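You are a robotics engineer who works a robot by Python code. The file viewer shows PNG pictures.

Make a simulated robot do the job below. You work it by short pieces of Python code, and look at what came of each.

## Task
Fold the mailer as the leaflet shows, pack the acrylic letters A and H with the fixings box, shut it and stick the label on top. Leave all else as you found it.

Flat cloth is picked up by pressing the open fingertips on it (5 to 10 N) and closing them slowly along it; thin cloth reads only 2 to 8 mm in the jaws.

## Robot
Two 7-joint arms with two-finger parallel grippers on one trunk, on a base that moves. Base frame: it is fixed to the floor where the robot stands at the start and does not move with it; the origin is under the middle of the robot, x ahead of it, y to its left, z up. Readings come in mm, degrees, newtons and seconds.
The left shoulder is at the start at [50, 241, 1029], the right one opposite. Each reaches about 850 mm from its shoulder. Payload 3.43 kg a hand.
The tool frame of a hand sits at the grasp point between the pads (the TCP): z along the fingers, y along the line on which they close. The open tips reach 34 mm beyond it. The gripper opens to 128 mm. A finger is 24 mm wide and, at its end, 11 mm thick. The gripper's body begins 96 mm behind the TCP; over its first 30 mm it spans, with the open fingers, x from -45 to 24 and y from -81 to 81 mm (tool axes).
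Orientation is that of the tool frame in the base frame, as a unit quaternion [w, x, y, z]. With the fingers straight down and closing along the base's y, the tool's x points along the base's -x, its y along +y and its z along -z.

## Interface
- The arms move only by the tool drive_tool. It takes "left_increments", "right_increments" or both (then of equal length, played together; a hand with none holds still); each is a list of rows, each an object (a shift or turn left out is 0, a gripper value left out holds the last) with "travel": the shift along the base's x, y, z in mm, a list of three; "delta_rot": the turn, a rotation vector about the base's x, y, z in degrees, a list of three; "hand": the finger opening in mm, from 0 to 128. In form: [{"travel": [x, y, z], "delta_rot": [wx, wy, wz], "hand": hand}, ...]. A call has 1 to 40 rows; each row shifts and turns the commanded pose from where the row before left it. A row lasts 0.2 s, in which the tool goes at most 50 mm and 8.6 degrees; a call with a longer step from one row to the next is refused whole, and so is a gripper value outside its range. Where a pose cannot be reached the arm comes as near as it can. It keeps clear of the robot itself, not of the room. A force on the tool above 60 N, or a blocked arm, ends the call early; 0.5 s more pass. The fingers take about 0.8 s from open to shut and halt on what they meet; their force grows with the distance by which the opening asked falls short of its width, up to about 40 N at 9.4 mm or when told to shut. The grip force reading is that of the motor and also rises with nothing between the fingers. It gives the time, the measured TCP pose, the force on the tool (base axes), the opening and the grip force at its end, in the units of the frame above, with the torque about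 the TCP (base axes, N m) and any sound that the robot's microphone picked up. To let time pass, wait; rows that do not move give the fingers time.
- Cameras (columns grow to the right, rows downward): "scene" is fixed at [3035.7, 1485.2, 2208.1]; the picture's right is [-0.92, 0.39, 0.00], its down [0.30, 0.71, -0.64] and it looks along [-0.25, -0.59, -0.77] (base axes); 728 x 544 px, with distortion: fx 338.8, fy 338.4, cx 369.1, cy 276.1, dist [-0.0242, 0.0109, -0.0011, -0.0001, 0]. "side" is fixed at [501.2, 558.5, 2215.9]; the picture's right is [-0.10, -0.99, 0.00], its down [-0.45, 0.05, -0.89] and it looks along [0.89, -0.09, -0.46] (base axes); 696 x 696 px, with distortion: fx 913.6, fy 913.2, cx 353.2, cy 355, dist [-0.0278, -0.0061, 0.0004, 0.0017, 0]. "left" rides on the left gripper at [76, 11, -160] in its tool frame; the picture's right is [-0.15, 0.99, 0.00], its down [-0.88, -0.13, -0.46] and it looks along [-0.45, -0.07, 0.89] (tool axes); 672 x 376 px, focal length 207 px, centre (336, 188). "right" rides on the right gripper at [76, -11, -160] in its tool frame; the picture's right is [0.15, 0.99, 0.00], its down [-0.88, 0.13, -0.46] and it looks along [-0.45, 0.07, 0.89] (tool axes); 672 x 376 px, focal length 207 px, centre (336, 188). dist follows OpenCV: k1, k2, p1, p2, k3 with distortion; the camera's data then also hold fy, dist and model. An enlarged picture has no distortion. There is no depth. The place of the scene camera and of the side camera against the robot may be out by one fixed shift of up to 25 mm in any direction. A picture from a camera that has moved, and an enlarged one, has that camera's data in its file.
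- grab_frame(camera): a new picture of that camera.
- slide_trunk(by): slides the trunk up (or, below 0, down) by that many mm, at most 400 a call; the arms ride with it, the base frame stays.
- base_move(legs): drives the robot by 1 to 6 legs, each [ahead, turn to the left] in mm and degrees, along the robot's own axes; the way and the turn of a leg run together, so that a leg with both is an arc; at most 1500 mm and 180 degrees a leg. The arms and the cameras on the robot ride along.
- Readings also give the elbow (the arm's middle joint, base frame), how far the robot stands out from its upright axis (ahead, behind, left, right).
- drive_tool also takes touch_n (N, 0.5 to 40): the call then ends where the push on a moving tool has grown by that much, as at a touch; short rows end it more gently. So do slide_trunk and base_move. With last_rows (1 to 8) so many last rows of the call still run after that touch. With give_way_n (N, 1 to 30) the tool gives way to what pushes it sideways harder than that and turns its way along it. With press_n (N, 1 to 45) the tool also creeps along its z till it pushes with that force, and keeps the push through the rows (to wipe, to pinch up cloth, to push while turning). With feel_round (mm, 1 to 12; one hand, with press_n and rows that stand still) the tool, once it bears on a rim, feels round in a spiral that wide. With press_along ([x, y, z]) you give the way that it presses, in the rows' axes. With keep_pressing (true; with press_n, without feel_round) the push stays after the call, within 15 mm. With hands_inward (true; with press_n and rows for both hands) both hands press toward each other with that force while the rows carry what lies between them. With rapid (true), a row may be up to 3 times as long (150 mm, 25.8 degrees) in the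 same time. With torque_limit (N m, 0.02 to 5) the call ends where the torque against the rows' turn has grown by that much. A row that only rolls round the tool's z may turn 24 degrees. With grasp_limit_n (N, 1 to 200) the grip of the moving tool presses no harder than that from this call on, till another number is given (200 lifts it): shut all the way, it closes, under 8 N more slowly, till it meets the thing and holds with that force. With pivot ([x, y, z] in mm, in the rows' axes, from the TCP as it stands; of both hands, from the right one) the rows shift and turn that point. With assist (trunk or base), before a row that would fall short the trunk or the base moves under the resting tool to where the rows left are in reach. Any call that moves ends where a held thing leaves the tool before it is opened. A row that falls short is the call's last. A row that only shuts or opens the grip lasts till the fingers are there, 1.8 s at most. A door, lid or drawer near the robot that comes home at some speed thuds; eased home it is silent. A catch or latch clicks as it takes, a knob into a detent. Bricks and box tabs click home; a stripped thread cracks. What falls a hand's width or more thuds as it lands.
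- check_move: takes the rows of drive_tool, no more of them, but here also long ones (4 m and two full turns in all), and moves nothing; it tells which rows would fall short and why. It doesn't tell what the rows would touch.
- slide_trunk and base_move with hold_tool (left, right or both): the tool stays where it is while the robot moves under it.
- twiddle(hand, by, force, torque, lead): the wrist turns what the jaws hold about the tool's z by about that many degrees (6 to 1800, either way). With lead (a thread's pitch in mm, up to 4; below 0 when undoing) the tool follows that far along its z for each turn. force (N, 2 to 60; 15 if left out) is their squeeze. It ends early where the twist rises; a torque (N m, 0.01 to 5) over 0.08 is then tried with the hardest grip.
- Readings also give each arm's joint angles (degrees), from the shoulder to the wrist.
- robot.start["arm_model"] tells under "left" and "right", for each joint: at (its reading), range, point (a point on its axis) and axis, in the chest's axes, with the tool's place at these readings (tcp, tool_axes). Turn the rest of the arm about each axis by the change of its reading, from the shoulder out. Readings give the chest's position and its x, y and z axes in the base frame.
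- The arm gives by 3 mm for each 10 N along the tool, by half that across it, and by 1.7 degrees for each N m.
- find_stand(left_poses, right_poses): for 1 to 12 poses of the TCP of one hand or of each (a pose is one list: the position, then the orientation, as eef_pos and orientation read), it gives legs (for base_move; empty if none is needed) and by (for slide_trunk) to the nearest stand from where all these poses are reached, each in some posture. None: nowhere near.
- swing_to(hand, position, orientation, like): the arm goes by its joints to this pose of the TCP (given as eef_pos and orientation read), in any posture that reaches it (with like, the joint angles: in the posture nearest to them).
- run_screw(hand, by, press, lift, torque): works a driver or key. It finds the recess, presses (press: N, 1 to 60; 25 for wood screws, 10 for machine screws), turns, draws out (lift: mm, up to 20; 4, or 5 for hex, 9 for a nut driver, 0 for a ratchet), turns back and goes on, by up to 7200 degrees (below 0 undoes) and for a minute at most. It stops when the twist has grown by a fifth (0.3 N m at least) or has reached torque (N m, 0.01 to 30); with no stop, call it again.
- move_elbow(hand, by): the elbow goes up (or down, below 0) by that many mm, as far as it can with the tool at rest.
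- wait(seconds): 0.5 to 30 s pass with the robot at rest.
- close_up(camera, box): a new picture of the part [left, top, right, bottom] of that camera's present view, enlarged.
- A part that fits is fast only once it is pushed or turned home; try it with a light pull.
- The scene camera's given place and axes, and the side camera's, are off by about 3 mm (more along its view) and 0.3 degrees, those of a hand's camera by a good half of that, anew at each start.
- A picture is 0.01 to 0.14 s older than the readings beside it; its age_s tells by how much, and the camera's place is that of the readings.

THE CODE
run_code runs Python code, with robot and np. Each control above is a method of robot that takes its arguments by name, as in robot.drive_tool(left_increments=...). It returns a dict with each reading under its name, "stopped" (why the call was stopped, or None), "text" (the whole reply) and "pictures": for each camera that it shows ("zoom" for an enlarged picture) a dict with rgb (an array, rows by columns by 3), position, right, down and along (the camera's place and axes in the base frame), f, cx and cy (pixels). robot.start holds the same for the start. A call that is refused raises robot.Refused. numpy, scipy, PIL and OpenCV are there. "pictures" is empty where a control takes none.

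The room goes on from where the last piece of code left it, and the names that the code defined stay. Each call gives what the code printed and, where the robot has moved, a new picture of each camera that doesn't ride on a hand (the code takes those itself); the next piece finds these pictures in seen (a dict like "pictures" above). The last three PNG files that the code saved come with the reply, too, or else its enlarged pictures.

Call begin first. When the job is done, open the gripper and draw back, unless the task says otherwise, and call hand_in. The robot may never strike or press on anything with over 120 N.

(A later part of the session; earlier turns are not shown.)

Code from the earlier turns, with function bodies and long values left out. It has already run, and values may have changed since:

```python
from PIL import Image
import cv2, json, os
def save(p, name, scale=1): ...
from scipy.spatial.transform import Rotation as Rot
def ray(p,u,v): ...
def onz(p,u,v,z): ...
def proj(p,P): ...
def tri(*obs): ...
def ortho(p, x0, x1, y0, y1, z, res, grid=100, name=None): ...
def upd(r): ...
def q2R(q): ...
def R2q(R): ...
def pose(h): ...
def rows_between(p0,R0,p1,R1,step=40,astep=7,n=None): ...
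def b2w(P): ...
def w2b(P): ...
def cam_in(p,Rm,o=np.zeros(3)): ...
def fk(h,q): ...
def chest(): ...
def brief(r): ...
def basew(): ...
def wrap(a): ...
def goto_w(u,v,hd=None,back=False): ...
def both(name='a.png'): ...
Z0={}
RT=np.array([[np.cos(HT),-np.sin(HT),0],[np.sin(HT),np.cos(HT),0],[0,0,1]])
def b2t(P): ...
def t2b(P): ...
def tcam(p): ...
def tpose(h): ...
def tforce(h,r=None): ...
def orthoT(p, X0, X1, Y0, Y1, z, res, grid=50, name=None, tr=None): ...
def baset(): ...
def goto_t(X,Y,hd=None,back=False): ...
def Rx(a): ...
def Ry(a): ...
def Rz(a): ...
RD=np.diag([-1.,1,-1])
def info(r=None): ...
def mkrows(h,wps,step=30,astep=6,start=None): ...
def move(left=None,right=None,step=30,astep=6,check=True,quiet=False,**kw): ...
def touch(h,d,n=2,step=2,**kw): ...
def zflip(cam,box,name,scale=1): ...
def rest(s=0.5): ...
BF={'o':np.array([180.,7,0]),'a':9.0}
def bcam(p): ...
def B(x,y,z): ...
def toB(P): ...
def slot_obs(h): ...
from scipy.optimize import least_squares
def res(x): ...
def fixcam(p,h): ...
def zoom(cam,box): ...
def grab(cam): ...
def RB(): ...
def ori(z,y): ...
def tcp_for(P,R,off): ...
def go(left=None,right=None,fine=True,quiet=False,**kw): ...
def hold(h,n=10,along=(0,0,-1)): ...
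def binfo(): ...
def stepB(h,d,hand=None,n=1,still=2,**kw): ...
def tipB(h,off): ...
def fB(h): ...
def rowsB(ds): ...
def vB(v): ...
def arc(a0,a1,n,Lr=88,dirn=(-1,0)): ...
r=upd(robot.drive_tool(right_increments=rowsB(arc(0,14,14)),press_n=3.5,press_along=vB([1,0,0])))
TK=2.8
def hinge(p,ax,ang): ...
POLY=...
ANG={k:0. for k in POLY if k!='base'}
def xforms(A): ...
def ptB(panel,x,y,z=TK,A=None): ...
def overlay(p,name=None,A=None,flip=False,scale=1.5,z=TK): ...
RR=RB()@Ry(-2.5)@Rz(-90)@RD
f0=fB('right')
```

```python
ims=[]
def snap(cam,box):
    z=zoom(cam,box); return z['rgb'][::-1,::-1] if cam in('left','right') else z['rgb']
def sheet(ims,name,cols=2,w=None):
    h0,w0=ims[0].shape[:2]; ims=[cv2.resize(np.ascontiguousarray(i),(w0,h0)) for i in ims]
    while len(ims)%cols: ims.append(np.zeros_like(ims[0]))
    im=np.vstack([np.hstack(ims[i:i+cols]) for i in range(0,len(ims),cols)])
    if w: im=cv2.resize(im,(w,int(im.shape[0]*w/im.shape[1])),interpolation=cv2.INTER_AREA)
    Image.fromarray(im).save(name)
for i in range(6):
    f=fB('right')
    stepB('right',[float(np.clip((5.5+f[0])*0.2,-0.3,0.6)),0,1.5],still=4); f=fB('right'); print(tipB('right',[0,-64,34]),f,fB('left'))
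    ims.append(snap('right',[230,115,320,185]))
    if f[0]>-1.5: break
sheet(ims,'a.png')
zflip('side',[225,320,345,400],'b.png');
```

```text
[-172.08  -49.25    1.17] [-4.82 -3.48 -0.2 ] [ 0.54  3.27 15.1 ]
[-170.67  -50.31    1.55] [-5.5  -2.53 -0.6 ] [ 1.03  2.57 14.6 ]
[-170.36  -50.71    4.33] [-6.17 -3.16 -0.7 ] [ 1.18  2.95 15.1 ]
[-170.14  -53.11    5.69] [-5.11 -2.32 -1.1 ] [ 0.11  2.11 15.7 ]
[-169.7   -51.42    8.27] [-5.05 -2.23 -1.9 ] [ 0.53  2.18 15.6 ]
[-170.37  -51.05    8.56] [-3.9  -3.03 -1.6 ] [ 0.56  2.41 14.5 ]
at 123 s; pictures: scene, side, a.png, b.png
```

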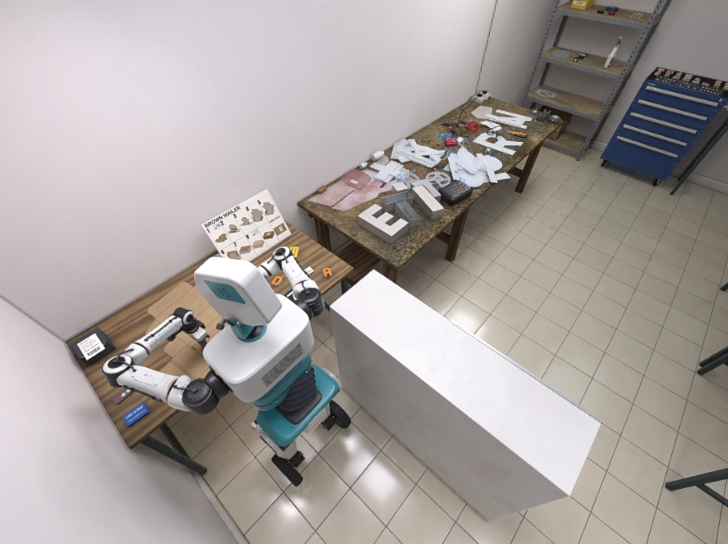

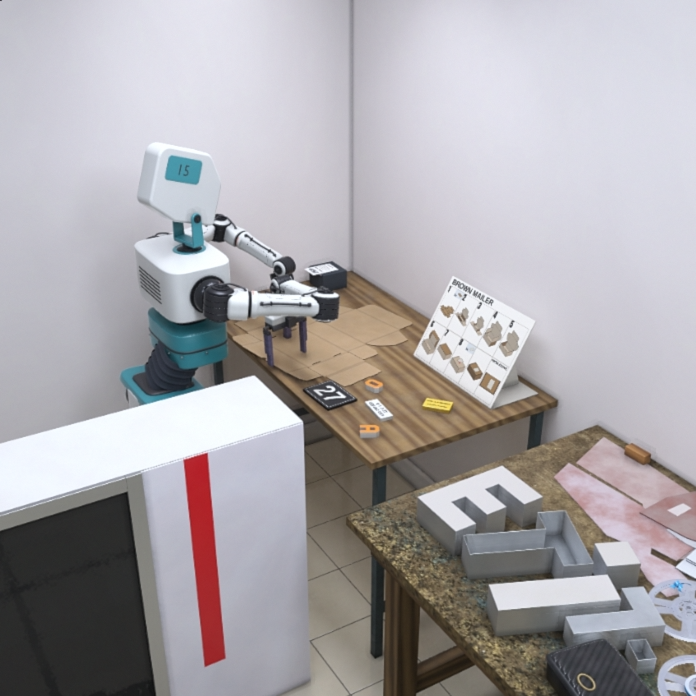

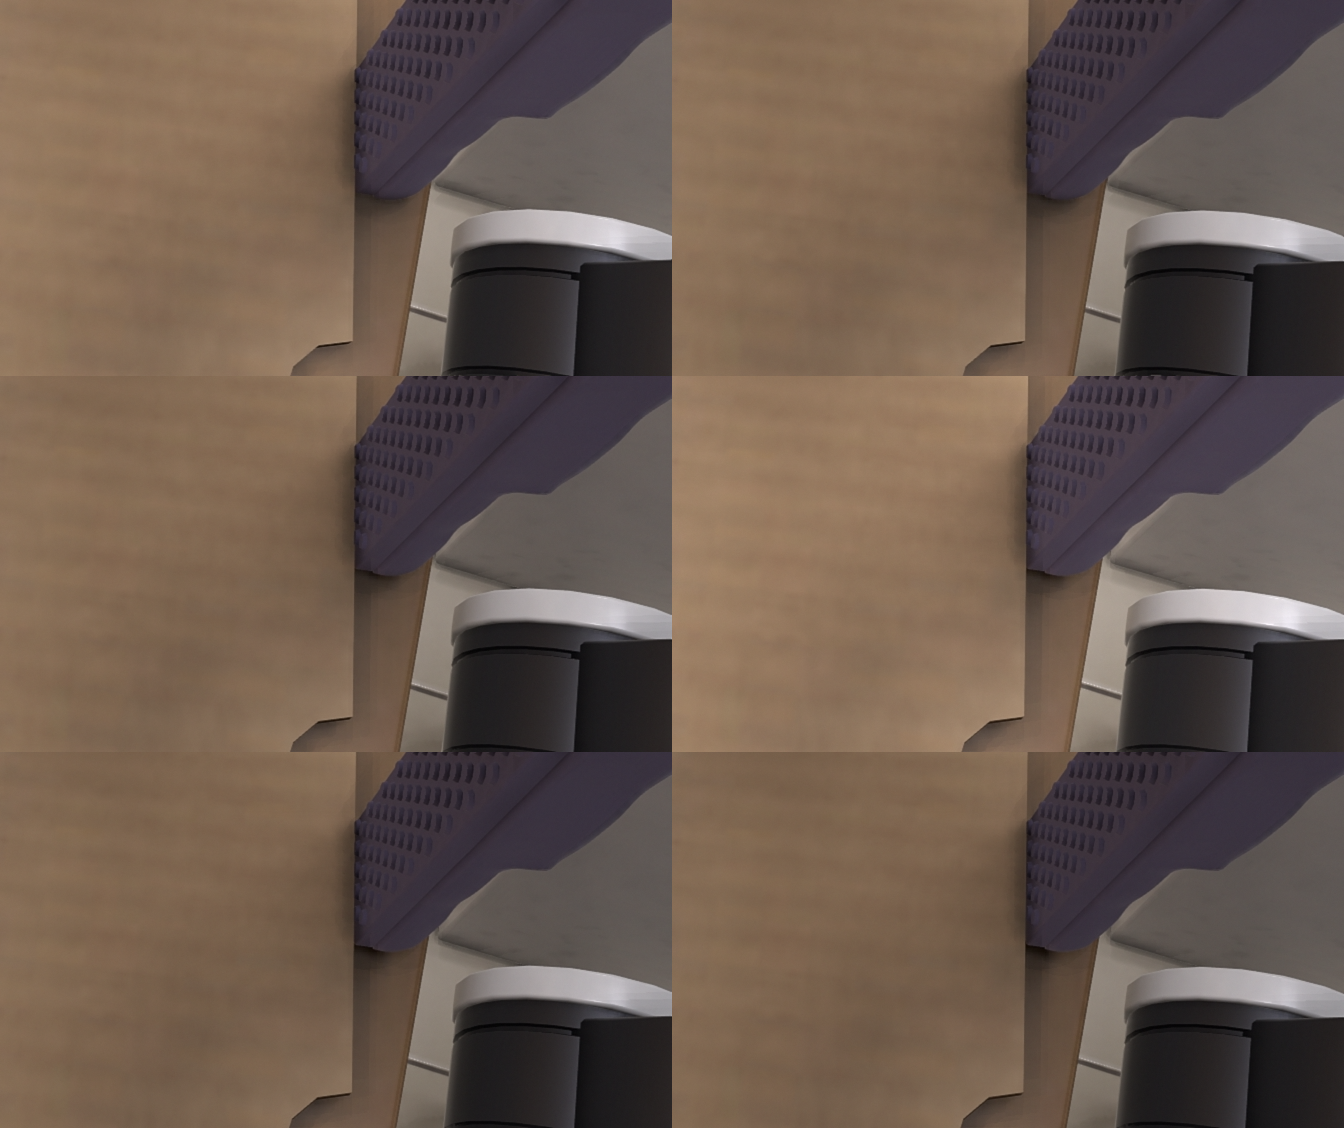

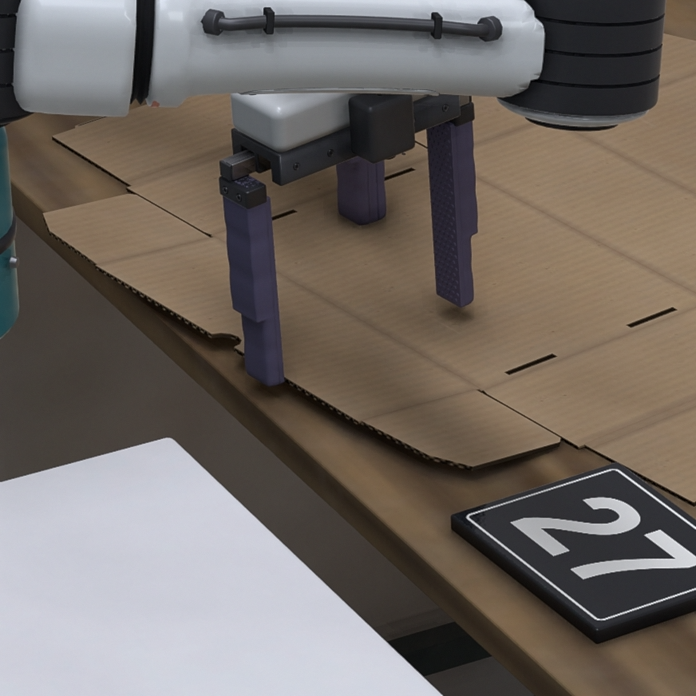

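```python
def lift_arc(h,dirn,Lr,a0,a1,da,Fr=5,gain=0.2,verbose=True,off=None,minF=1.0):
    # dirn: unit vector in the blank's plane from the crease to the edge
    dirn=np.array([dirn[0],dirn[1],0.]); a=a0; up=np.array([0,0,1.])
    while a<a1-1e-6:
        er=dirn*np.cos(np.radians(a))+up*np.sin(np.radians(a)); f=fB(h)
        a2=min(a+da,a1); e2=dirn*np.cos(np.radians(a2))+up*np.sin(np.radians(a2))
        d=Lr*(e2-er)-e2*float(np.clip((Fr-f@er)*gain,-0.6,0.7))
        r=stepB(h,d,n=max(1,int(np.linalg.norm(d)/2)),still=3); a=a2; f=fB(h); et=-dirn*np.sin(np.radians(a))+up*np.cos(np.radians(a))
        if verbose: print(f"a={a:.1f} Fr={f@e2:.1f} Ft={-f@et:.1f} F={f.round(1)} tip={tipB(h,off if off is not None else [0,0,34]).round(1)}")
        if r['stopped'] or np.linalg.norm(f)<minF: break
    return a
a=lift_arc('right',(-1,0),88,5.5,40,2,Fr=5,off=[0,-64,34])
zflip('right',[200,60,420,200],'a.png',1.5)
zflip('side',[225,320,345,400],'b.png');
```

```text
a=7.5 Fr=4.4 Ft=1.9 F=[-4.6 -3.  -1.3] tip=[-169.2  -51.    12. ]
a=9.5 Fr=4.9 Ft=2.9 F=[-5.3 -2.8 -2.1] tip=[-168.8  -51.1   13.9]
a=11.5 Fr=0.1 Ft=0.0 F=[-0.1 -0.2  0. ] tip=[-166.9  -49.4   19.2]
at 126 s; pictures: scene, side, a.png, b.png
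```

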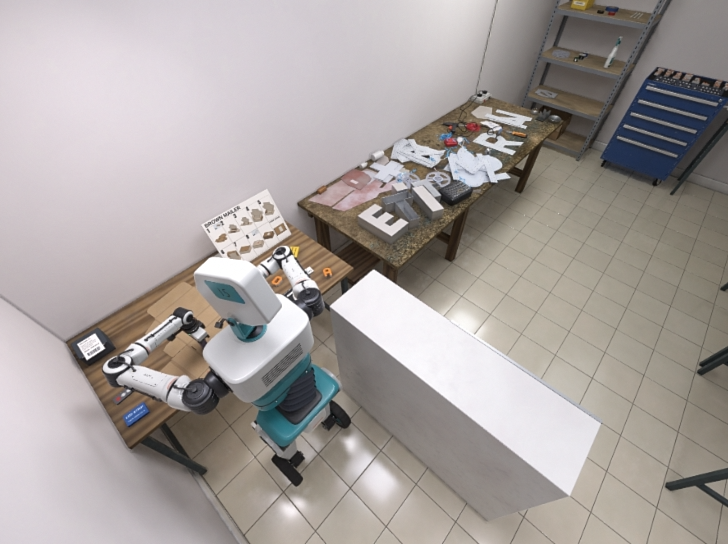

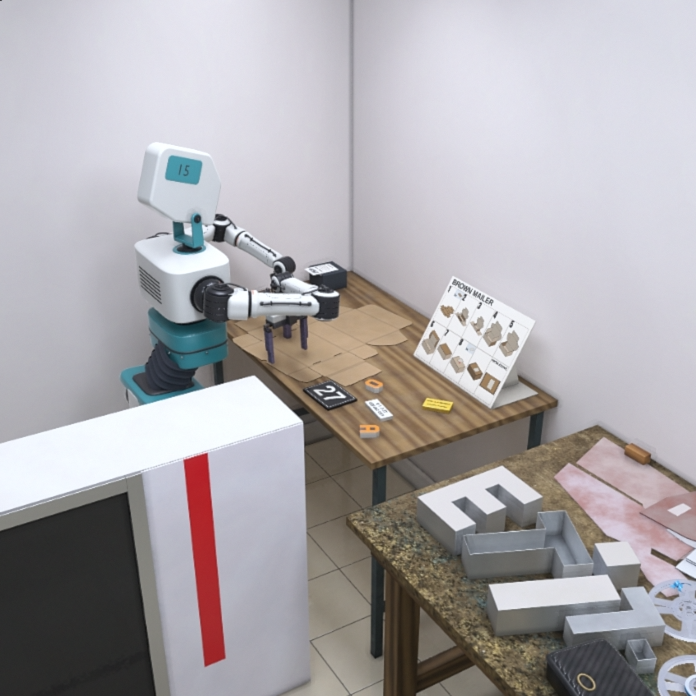

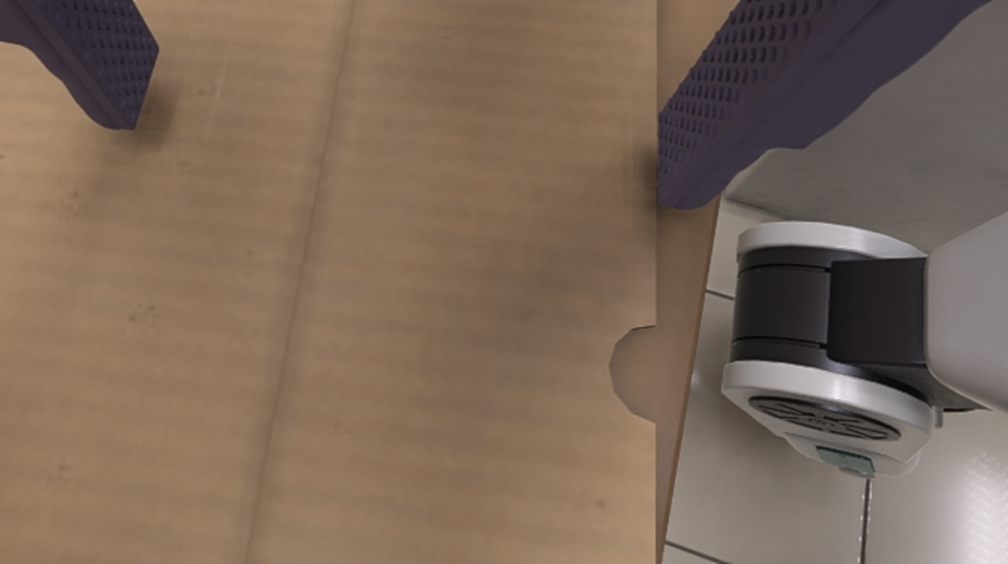

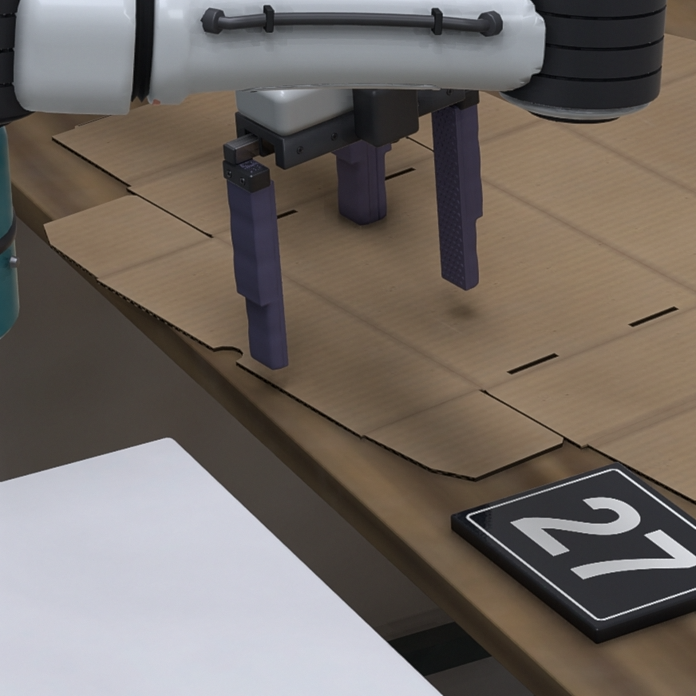

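```python
def fit_blank(hands=('left','right'),verbose=True):
    pts=[]
    for h in hands:
        g=grab(h)
        for i,(x,y) in enumerate([(46,126.7),(-46,126.7),(46,-126.7),(-46,-126.7)]):
            uv=proj(tcam(g),B(x,y,TK))[0]
            if not(25<uv[0]<647 and 15<uv[1]<200): continue
            z=zoom(h,[max(0,uv[0]-45),max(0,uv[1]-35),min(672,uv[0]+45),uv[1]+35])
            im=orthoT(z,x-36,x+36,y-18,y+18,782.3,0.2,0,None,bcam).astype(float)
            gr=im[...,0]; med=np.median(gr)
            if np.median(im[...,0]-im[...,2])<20: continue
            m=((gr<med*0.72)&(im.sum(2)>0)).astype(np.uint8)
            n,lab,st,cen=cv2.connectedComponentsWithStats(m)
            best=[k for k in range(1,n) if 2500<st[k,4]<5500 and 160<st[k,3]<195 and st[k,2]<45]
            if len(best)!=1: continue
            cx,cy=cen[best[0]]; pts.append((x,y,*B(x+36-cy*0.2,y+18-cx*0.2,0)[:2]))
    pts=np.array(pts)
    if len(pts)<2: print('too few',pts); return
    f=lambda v:((pts[:,:2]@Rz(v[2])[:2,:2].T+v[:2])-pts[:,2:]).ravel()
    s=least_squares(f,[BF['o'][0],BF['o'][1],BF['a']]); BF['o']=np.array([s.x[0],s.x[1],0]); BF['a']=s.x[2]
    print('blank',s.x,'n',len(pts),'rms',np.std(s.fun))
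stepB('left',[0,0,40],n=4)
RL2=RB()@Rx(-25)@Rz(-90)@RD; print(RL2[:,2]@RB())
go(left=[(B(0,110,150),RL2,128)],right=[(B(-100,-90,150),RR)])
fit_blank()
L,Rg=both()
```

```text
[ 0.   -0.42 -0.91]
t=130.7 stop=None
 left: tcp=[160.5 110.8 928.9] z=[ 0.07 -0.42 -0.91] y=[ 0.99  0.16 -0.  ] F=[ 0.2 -0.8  0.2] w=128.0 ff=0.1 el=[ -37.  446. 1152.] q=[90, 50, -92, 108, 101, -66, -27]
 right: tcp=[  95.5 -102.4  929. ] z=[ 0.05  0.01 -1.  ] y=[0.98 0.17 0.05] F=[ 0.2  0.1 -0.3] w=128.0 ff=0.0 el=[  58. -402. 1162.] q=[92, 32, -90, 118, -91, 90, -12]
blank [182.68   5.26  10.59] n 4 rms 0.38965253942184674
at 131 s; pictures: scene, side, a.png
```

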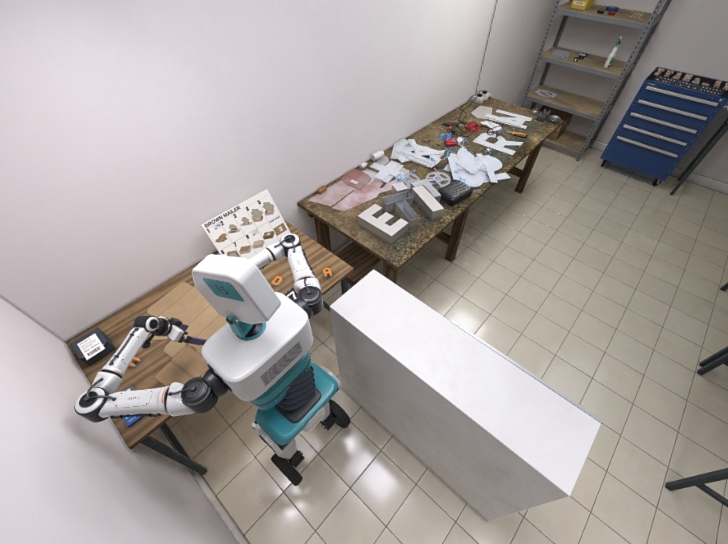

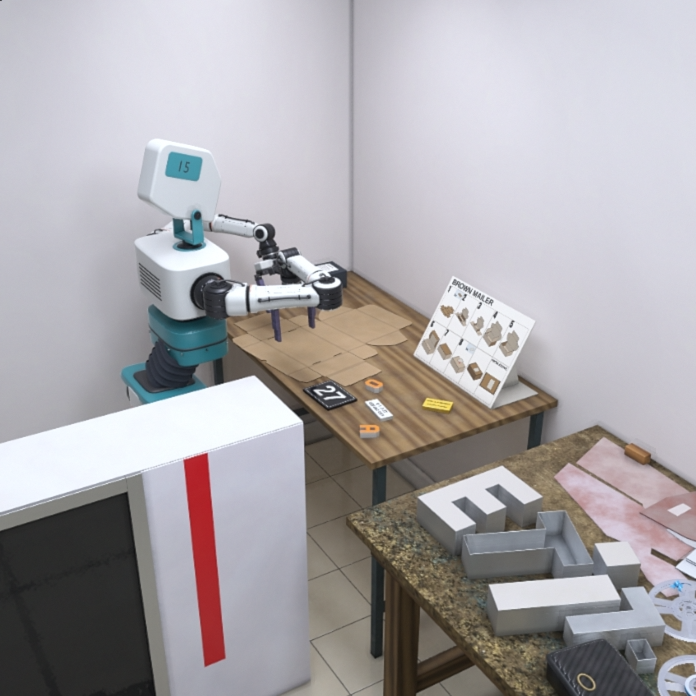

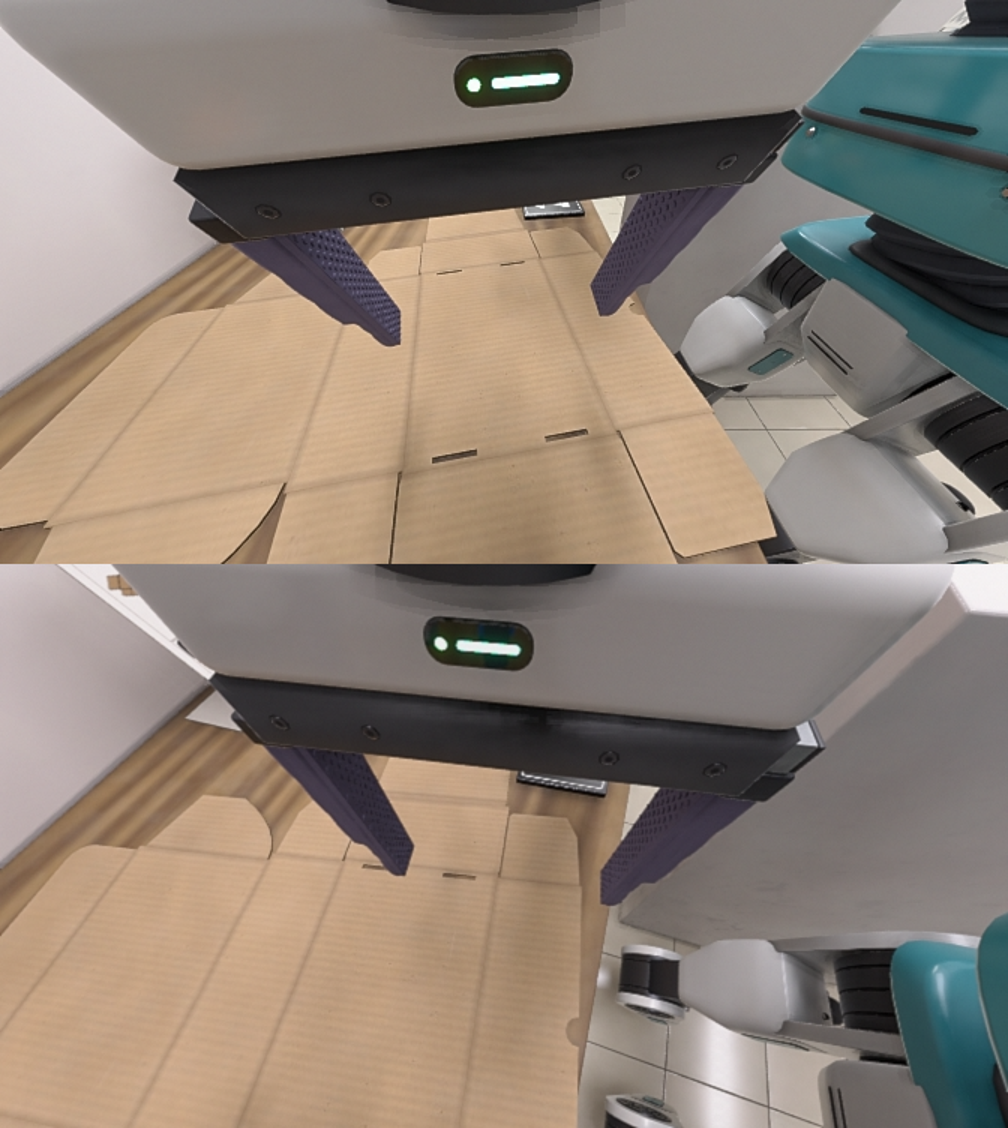

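```python
def catch_edge(h,R,P,dirn,off,Fr=9,gap=4,above=25):
    # P: point of the edge (blank xy); dirn: outward; the pad's lower edge (off) goes to the table outside, then against the edge
    d=np.array([dirn[0],dirn[1],0.]); P0=np.array([P[0],P[1],0.])+d*gap
    go(**{h:[(tcp_for(B(P0[0],P0[1],above),R,off),R),(tcp_for(B(P0[0],P0[1],5),R,off),R)]},quiet=True)
    rows=rowsB([[0,0,-0.5]]*18); r=upd(robot.drive_tool(**{h+'_increments':rows},touch_n=1.5)); print('table',tipB(h,off).round(1),bool(r['stopped']))
    stepB(h,[0,0,-0.5],still=3); stepB(h,-d*max(gap-2,0.1),still=3)
    for i in range(16):
        f=fB(h)
        stepB(h,-d*float(np.clip((Fr-f@d)*0.3,0.4,1.2))+[0,0,float(np.clip((f[2]-1)*0.2,-0.3,0.3))],still=3); f=fB(h)
        if f@d>Fr-0.5: break
    print('edge',i,tipB(h,off).round(1),f.round(1))
RL2=RB()@Rx(-25)@Rz(-90)@RD; RR=RB()@Ry(-2)@Rz(-90)@RD
go(right=[(B(-112,-80,80),RR)],quiet=True)
go(left=[(tcp_for(B(0,0,14),RL2,[0,0,34]),RL2)])
touch('left',[0,0,-12],2,1); hold('left',20)
catch_edge('right',RR,(-174.5,-78),(-1,0),[0,-64,34],Fr=9)
a=lift_arc('right',(-1,0),88,0,40,2,Fr=9,off=[0,-64,34])
zflip('right',[200,60,420,200],'a.png',1.5)
zflip('side',[225,320,345,400],'b.png');
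```

```text
t=136.9 stop=None
 left: tcp=[179.2  19.3 824.2] z=[ 0.07 -0.41 -0.91] y=[ 0.98  0.18 -0.  ] F=[ 0.  -0.1  0.6] w=128.0 ff=0.1 el=[  18.  375. 1092.] q=[80, 32, -96, 97, 88, -56, -18]
 right: tcp=[ 87.5 -93.6 859. ] z=[ 0.03  0.01 -1.  ] y=[0.98 0.18 0.03] F=[-0.6  1.8 -0.6] w=128.0 ff=0.1 el=[  56. -390. 1123.] q=[85, 30, -95, 117, -99, 85, -11]
t=139.0 stop=stopped in row 8 (left hand): the force on the tool changed by as much as was asked; the commanded pose now lies on the row's line, as far along as the tool got
 left: tcp=[178.5  20.2 820.2] z=[ 0.08 -0.41 -0.91] y=[ 0.98  0.18 -0.  ] F=[-0.8 -0.2  0.1] w=128.0 ff=0.1 el=[  16.  374. 1092.] q=[79, 32, -96, 97, 87, -56, -18]
 right: tcp=[ 87.5 -93.6 859. ] z=[ 0.03  0.01 -1.  ] y=[0.98 0.18 0.03] F=[-0.9  0.2  0.7] w=128.0 ff=0.1 el=[  56. -390. 1123.] q=[85, 30, -95, 117, -99, 85, -11]
t=139.9 stop=None
 left: tcp=[179.   20.1 819.9] z=[ 0.08 -0.42 -0.9 ] y=[ 0.98  0.18 -0.  ] F=[-4.   3.7 20.2] w=128.0 ff=0.0 el=[  17.  376. 1090.] q=[79, 32, -96, 97, 87, -55, -19]
 right: tcp=[ 87.  -92.6 860.7] z=[ 0.03  0.01 -1.  ] y=[0.98 0.18 0.04] F=[0.2 0.  0.3] w=128.0 ff=0.1 el=[  56. -390. 1123.] q=[85, 30, -95, 117, -99, 85, -11]
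table [-177.9  -77.7    0.7] True
edge 9 [-171.9  -80.1    0.4] [-8.7 -1.4  2.5]
a=2.0 Fr=8.1 Ft=0.1 F=[-8.1 -0.1  0.2] tip=[-170.6  -80.5    2.5]
a=4.0 Fr=8.1 Ft=1.4 F=[-8.2 -2.4 -0.8] tip=[-170.1  -80.4    6. ]
a=6.0 Fr=8.4 Ft=2.4 F=[-8.6 -4.2 -1.5] tip=[-169.3  -81.5    8.2]
a=8.0 Fr=8.5 Ft=2.2 F=[-8.7 -3.4 -1. ] tip=[-170.1  -79.8    9.9]
a=10.0 Fr=7.0 Ft=3.0 F=[-7.4 -2.2 -1.7] tip=[-168.5  -81.1   14.3]
a=12.0 Fr=7.8 Ft=2.7 F=[-8.2 -2.7 -1. ] tip=[-168.5  -80.8   16.8]
a=14.0 Fr=0.6 Ft=0.4 F=[-0.7  0.4 -0.2] tip=[-163.   -78.8   19.2]
at 163 s; pictures: scene, side, a.png, b.png
```

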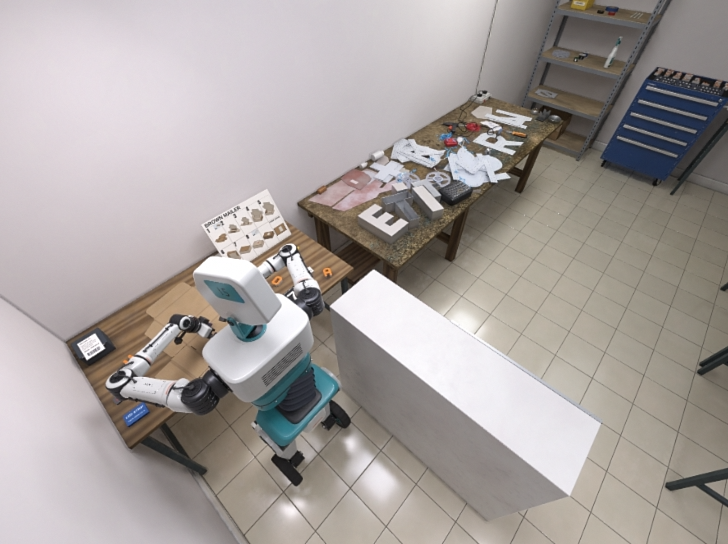

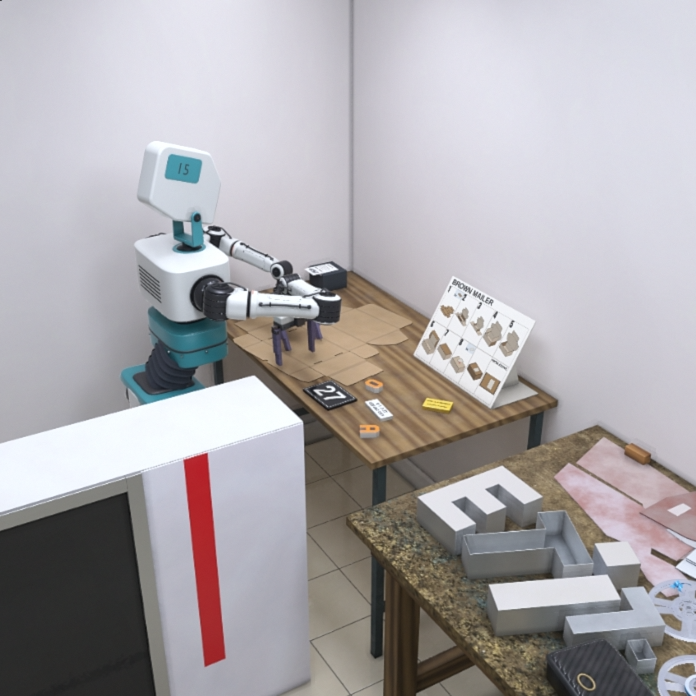

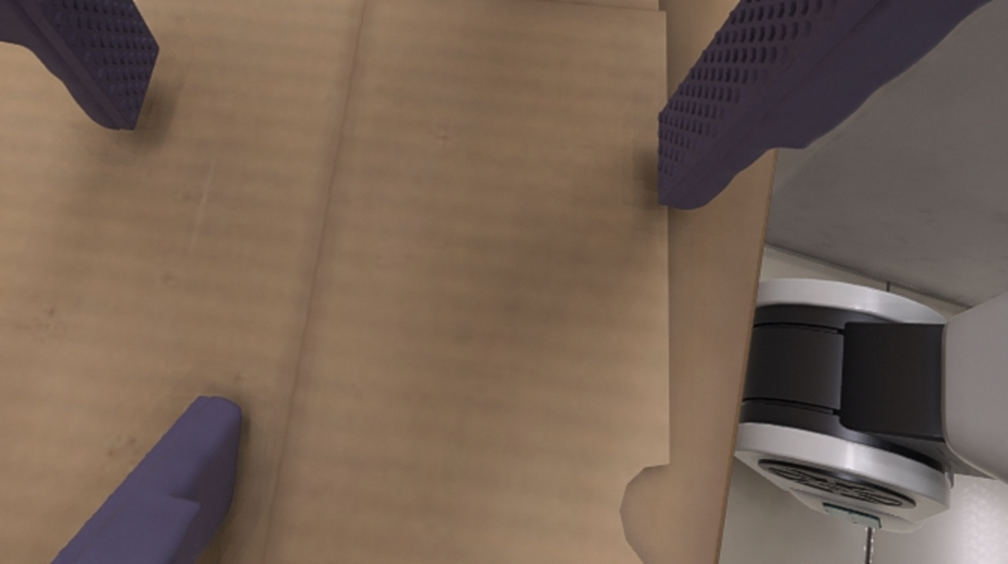

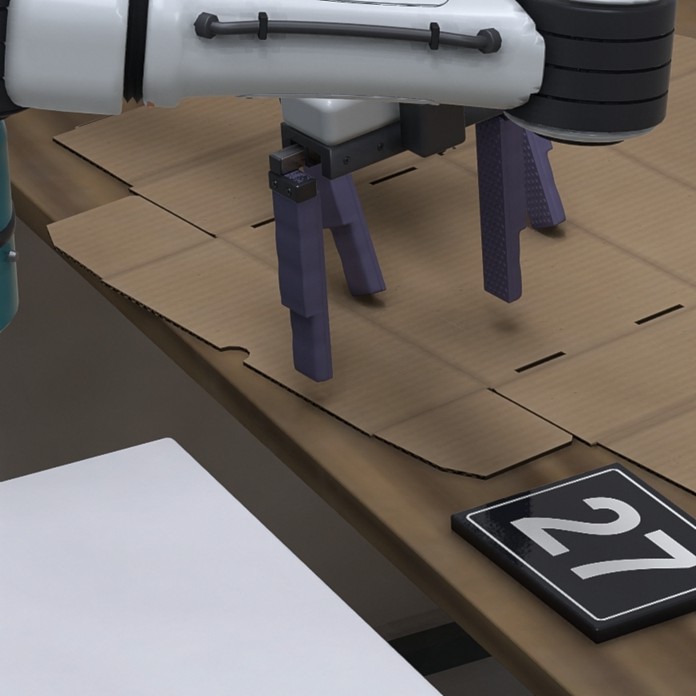

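```python
stepB('left',[0,10,40],n=4)
RLf=RB()@Ry(-15)@Rz(-90)@RD
RRh=RB()@Rx(25)@Rz(-90)@RD
go(left=[(B(-20,115,130),RB()@Rz(-90)@RD)],right=[(B(-20,-70,130),RB()@Rx(10)@Rz(-90)@RD)],quiet=True)
fit_blank()
RLf=RB()@Ry(-15)@Rz(-90)@RD
RRh=RB()@Rx(25)@Rz(-90)@RD
go(left=[(tcp_for(B(-185,112,25),RLf,[0,-64,34]),RLf)],quiet=True)
go(right=[(tcp_for(B(0,12,14),RRh,[0,0,34]),RRh)])
touch('right',[0,0,-12],2,1); hold('right',20)
z=zoom('left',[180,20,400,180]); orthoT(z,-40,40,20,160,779.7,0.15,10,'a.png'); overlay(z,'b.png',flip=True)
print(B(-174.5,100,0),B(-174.5,124,0))
```

```text
blank [185.25   5.53  10.77] n 3 rms 0.23225674182695538
t=173.3 stop=None
 left: tcp=[ 35.3  91.9 853.7] z=[ 0.26  0.05 -0.97] y=[0.95 0.18 0.26] F=[ 0.   0.  -0.4] w=128.0 ff=0.2 el=[  24.  372. 1136.] q=[89, 31, -105, 136, 65, -86, 25]
 right: tcp=[185.    1.5 824.8] z=[-0.08  0.41 -0.91] y=[ 0.98  0.19 -0.  ] F=[-0.1  0.2 -0.7] w=128.0 ff=0.1 el=[  58. -359. 1063.] q=[73, 23, -85, 86, -90, 67, -40]
t=175.3 stop=stopped in row 7 (right hand): the force on the tool changed by as much as was asked; the commanded pose now lies on the row's line, as far along as the tool got
 left: tcp=[ 35.2  92.  853.7] z=[ 0.26  0.05 -0.97] y=[0.95 0.18 0.26] F=[-0.6  0.2  0. ] w=128.0 ff=0.1 el=[  24.  372. 1136.] q=[89, 31, -105, 136, 65, -86, 25]
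 right: tcp=[185.3   0.7 818.8] z=[-0.08  0.42 -0.91] y=[ 0.98  0.19 -0.  ] F=[0.6 0.6 0.5] w=128.0 ff=0.1 el=[  54. -359. 1058.] q=[72, 23, -86, 86, -90, 66, -40]
t=176.2 stop=None
 left: tcp=[ 34.6  90.9 853.5] z=[ 0.26  0.05 -0.97] y=[0.95 0.18 0.26] F=[-0.2  0.4 -0.2] w=128.0 ff=0.1 el=[  24.  372. 1136.] q=[89, 31, -105, 136, 65, -86, 25]
 right: tcp=[185.4   0.7 818.5] z=[-0.08  0.42 -0.9 ] y=[0.98 0.19 0.  ] F=[-3.4 -4.6 20. ] w=127.9 ff=0.0 el=[  59. -357. 1056.] q=[72, 23, -85, 85, -90, 66, -41]
[ -4.86  71.18 779.7 ] [ -9.35  94.75 779.7 ]
at 176 s; pictures: scene, side, a.png, b.png
```

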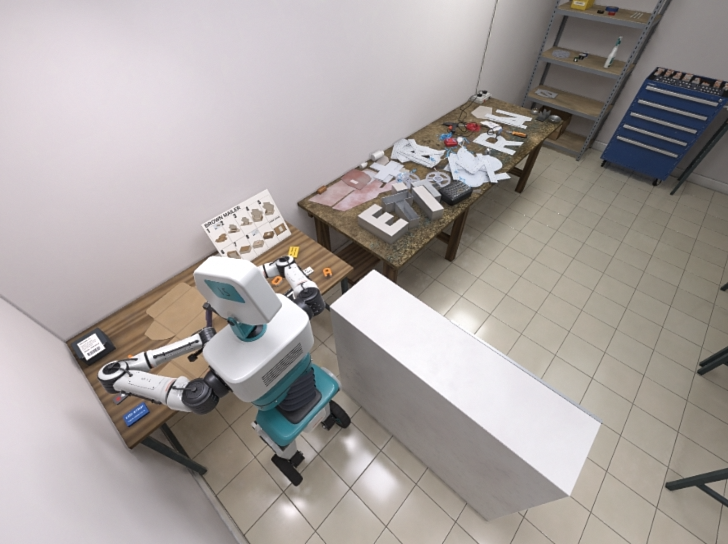

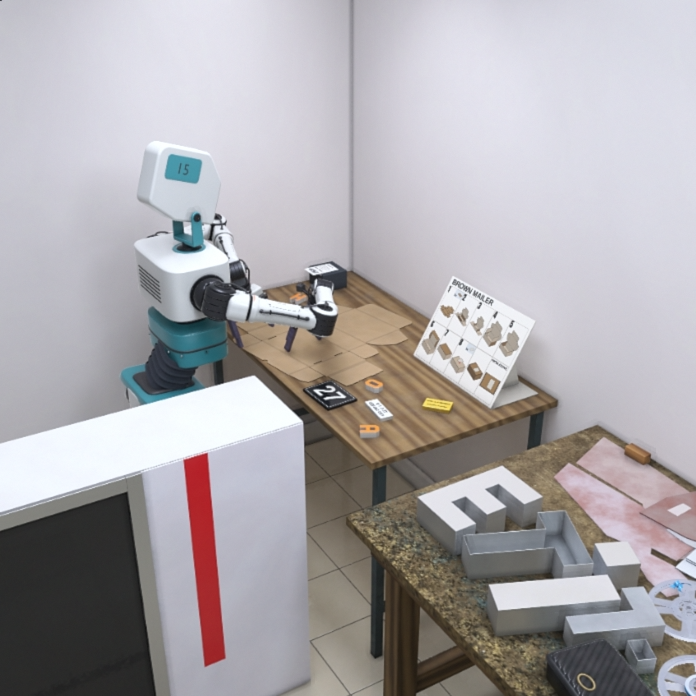

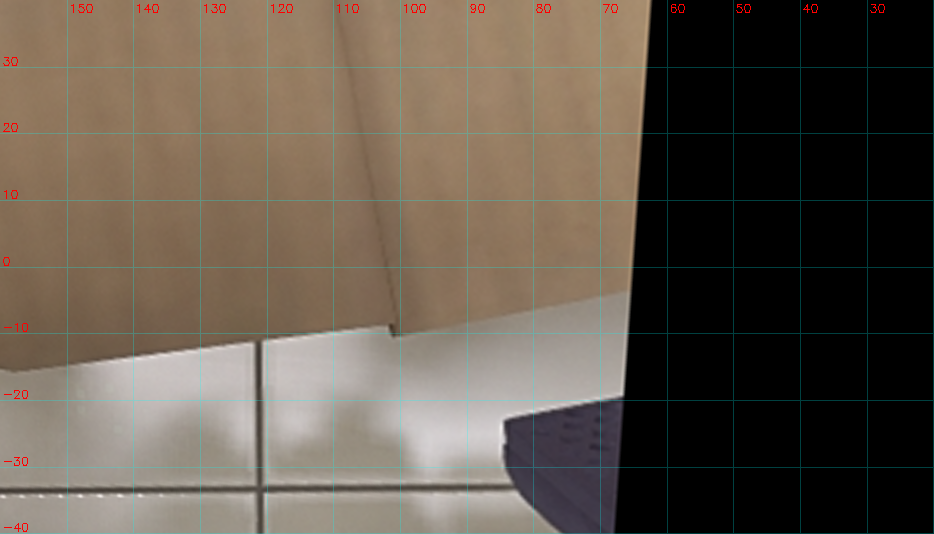

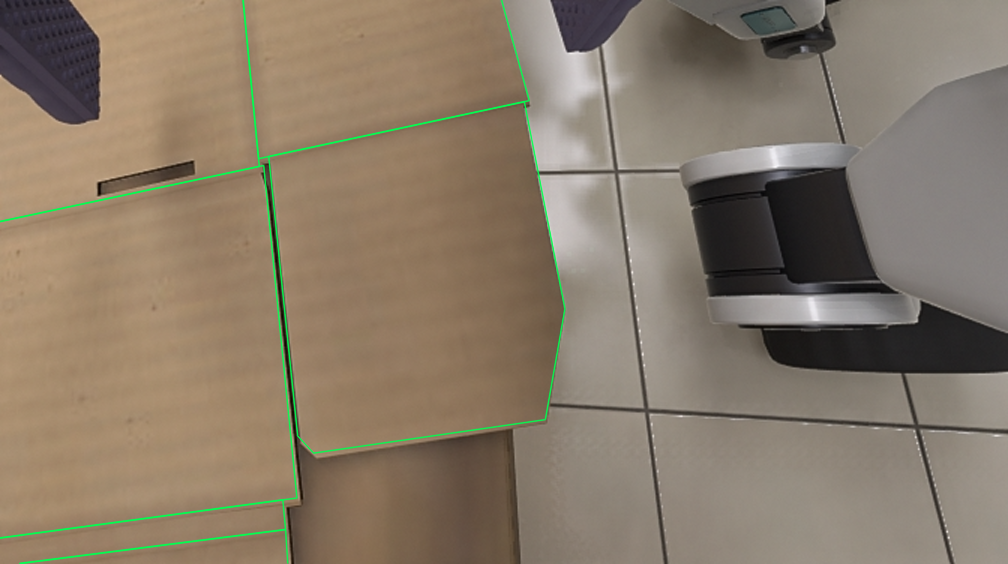

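```python
off=[0,-64,34]
go(left=[(tcp_for(B(-183,115,-12),RLf,off),RLf)],quiet=True,step=10)
stepB('left',[6,0,0],n=3); print(tipB('left',off),fB('left'))
for i in range(14):
    f=fB('left'); stepB('left',[float(np.clip((6+f[0])*0.3,0.4,1.2)),0,0],still=3); f=fB('left')
    if f[0]<-5.5: break
print(i,tipB('left',off),f,fB('right'))
a=lift_arc('left',(-1,0),88,0,36,3,Fr=5,off=off)
zflip('left',[200,20,470,200],'a.png',1.5)
zflip('side',[215,300,345,400],'b.png');
```

```text
[-177.11  116.18  -12.28] [0.59 0.31 0.4 ]
11 [-168.4   117.89  -11.04] [-5.57  0.3   0.1 ] [-2.22 -2.59 19.8 ]
a=3.0 Fr=4.1 Ft=1.5 F=[-4.2  1.2 -1.3] tip=[-168.2  115.8   -7.9]
a=6.0 Fr=4.3 Ft=1.4 F=[-4.4  0.4 -0.9] tip=[-167.7  117.    -4. ]
a=9.0 Fr=5.5 Ft=3.5 F=[-6.   1.7 -2.6] tip=[-167.1  116.2    1.1]
a=12.0 Fr=5.4 Ft=3.4 F=[-6.   1.6 -2.2] tip=[-165.6  119.     6.4]
a=15.0 Fr=4.5 Ft=3.0 F=[-5.1  2.5 -1.7] tip=[-164.4  118.4    9.3]
a=18.0 Fr=3.8 Ft=3.7 F=[-4.7  1.3 -2.4] tip=[-164.5  117.2   13.4]
a=21.0 Fr=3.3 Ft=3.4 F=[-4.3  1.9 -2. ] tip=[-162.5  116.5   18.2]
a=24.0 Fr=2.9 Ft=4.3 F=[-4.4  2.1 -2.8] tip=[-159.6  117.8   23.5]
a=27.0 Fr=3.8 Ft=5.0 F=[-5.6  1.6 -2.7] tip=[-158.6  116.5   28.3]
a=30.0 Fr=5.3 Ft=3.1 F=[-6.1  3.3  0. ] tip=[-156.   118.    32.8]
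a=33.0 Fr=3.6 Ft=3.9 F=[-5.1  2.4 -1.3] tip=[-152.6  117.6   36.3]
a=36.0 Fr=6.3 Ft=3.5 F=[-7.2  2.5  0.9] tip=[-151.   116.6   39.9]
at 205 s; pictures: scene, side, a.png, b.png
```

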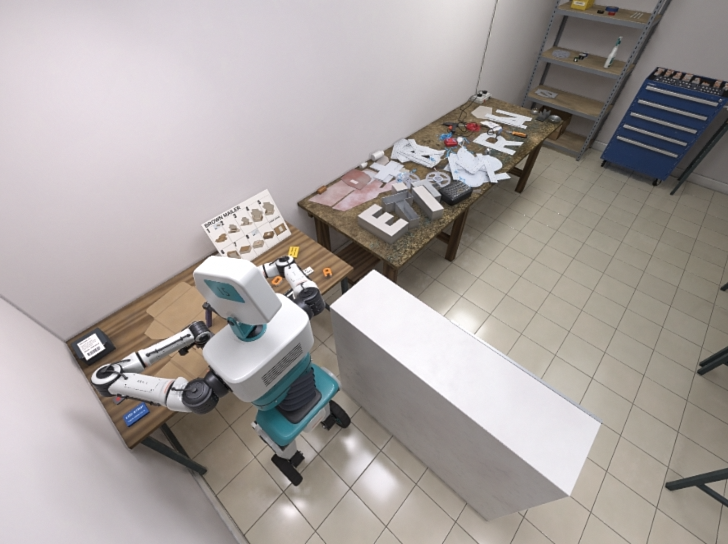

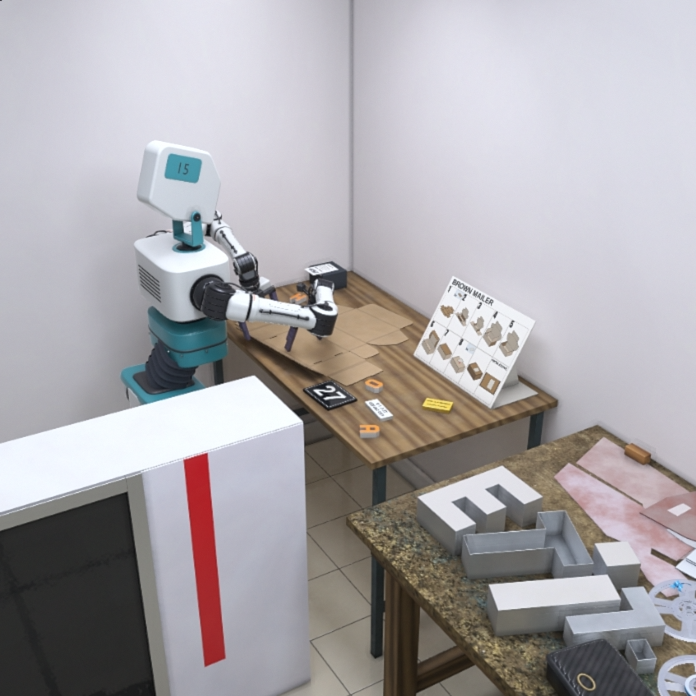

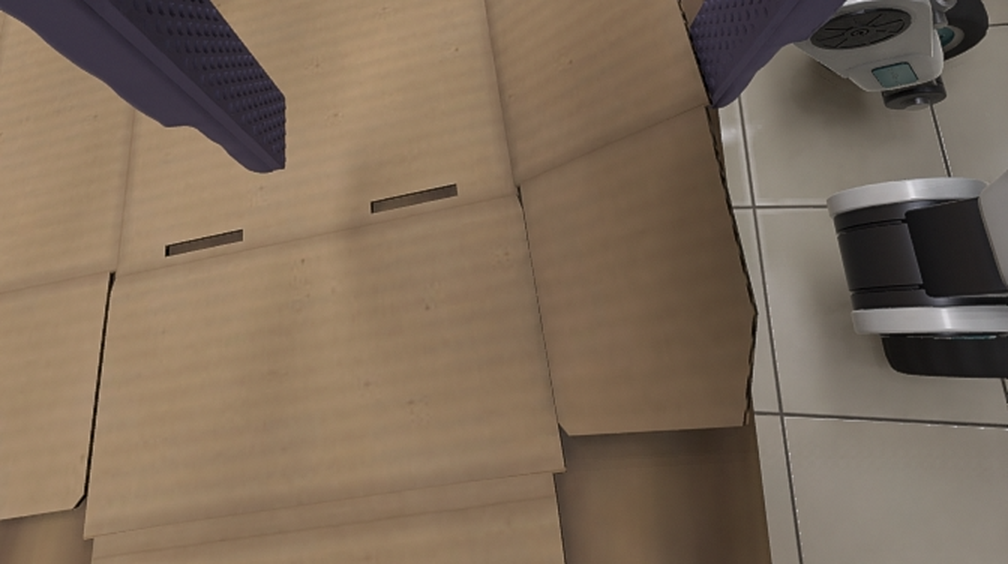

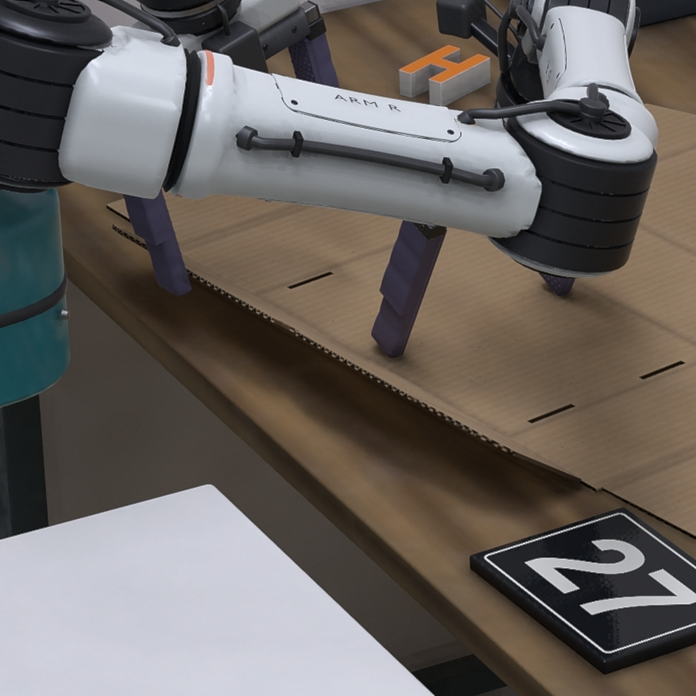

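```python
def tip_path(h,pts,off,R=None,step=4,verbose=True,still=3):
    for P in pts:
        p,Rc=tpose(h); R1=Rc if R is None else R
        rows=mkrows(h,[(tcp_for(B(*P),R1,off),None if R is None else R1)],step,3)+[{'travel':[0,0,0]}]*still
        r=upd(robot.drive_tool(**{h+'_increments':rows}))
        if verbose: print(P,'tip',tipB(h,off).round(1),'F',fB(h).round(1),r['stopped'] or '')
        if r['stopped'] or np.linalg.norm(fB(h))>18: print('halt'); return False
    return True
tip_path('left',[(-142,112,48),(-131,112,57),(-118,112,65),(-106,112,70),(-98,112,71)],off)
zA=zoom('left',[200,20,470,200])
ANG['front']=80; overlay(zA,'a.png',flip=True)
tip_path('left',[(-112,112,71),(-125,112,71),(-150,112,71)],off)
rest(2)
zB=zoom('left',[200,20,470,200]); ANG['front']=60; overlay(zB,'b.png',flip=True)
zflip('side',[215,300,345,400],'c.png');
```

```text
(-142, 112, 48) tip [-141.5  112.8   47. ] F [-5.9  3.   1.4] 
(-131, 112, 57) tip [-129.3  111.8   58.4] F [-3.1  2.9 -0.9] 
(-118, 112, 65) tip [-118.4  111.4   63.9] F [-4.4  0.1  0.3] 
(-106, 112, 70) tip [-105.2  111.4   69.7] F [-2.9 -0.8 -0.1] 
(-98, 112, 71) tip [-98.  112.2  72.3] F [-4.1 -0.  -0.4] 
(-112, 112, 71) tip [-109.2  110.9   68.9] F [-2.6  1.4 -1.3] 
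(-125, 112, 71) tip [-125.8  111.5   73.2] F [-0.5 -0.2 -0.2] 
(-150, 112, 71) tip [-151.8  113.8   70.2] F [-0.3  0.2  0.1]
at 219 s; pictures: scene, side, a.png, b.png, c.png
```

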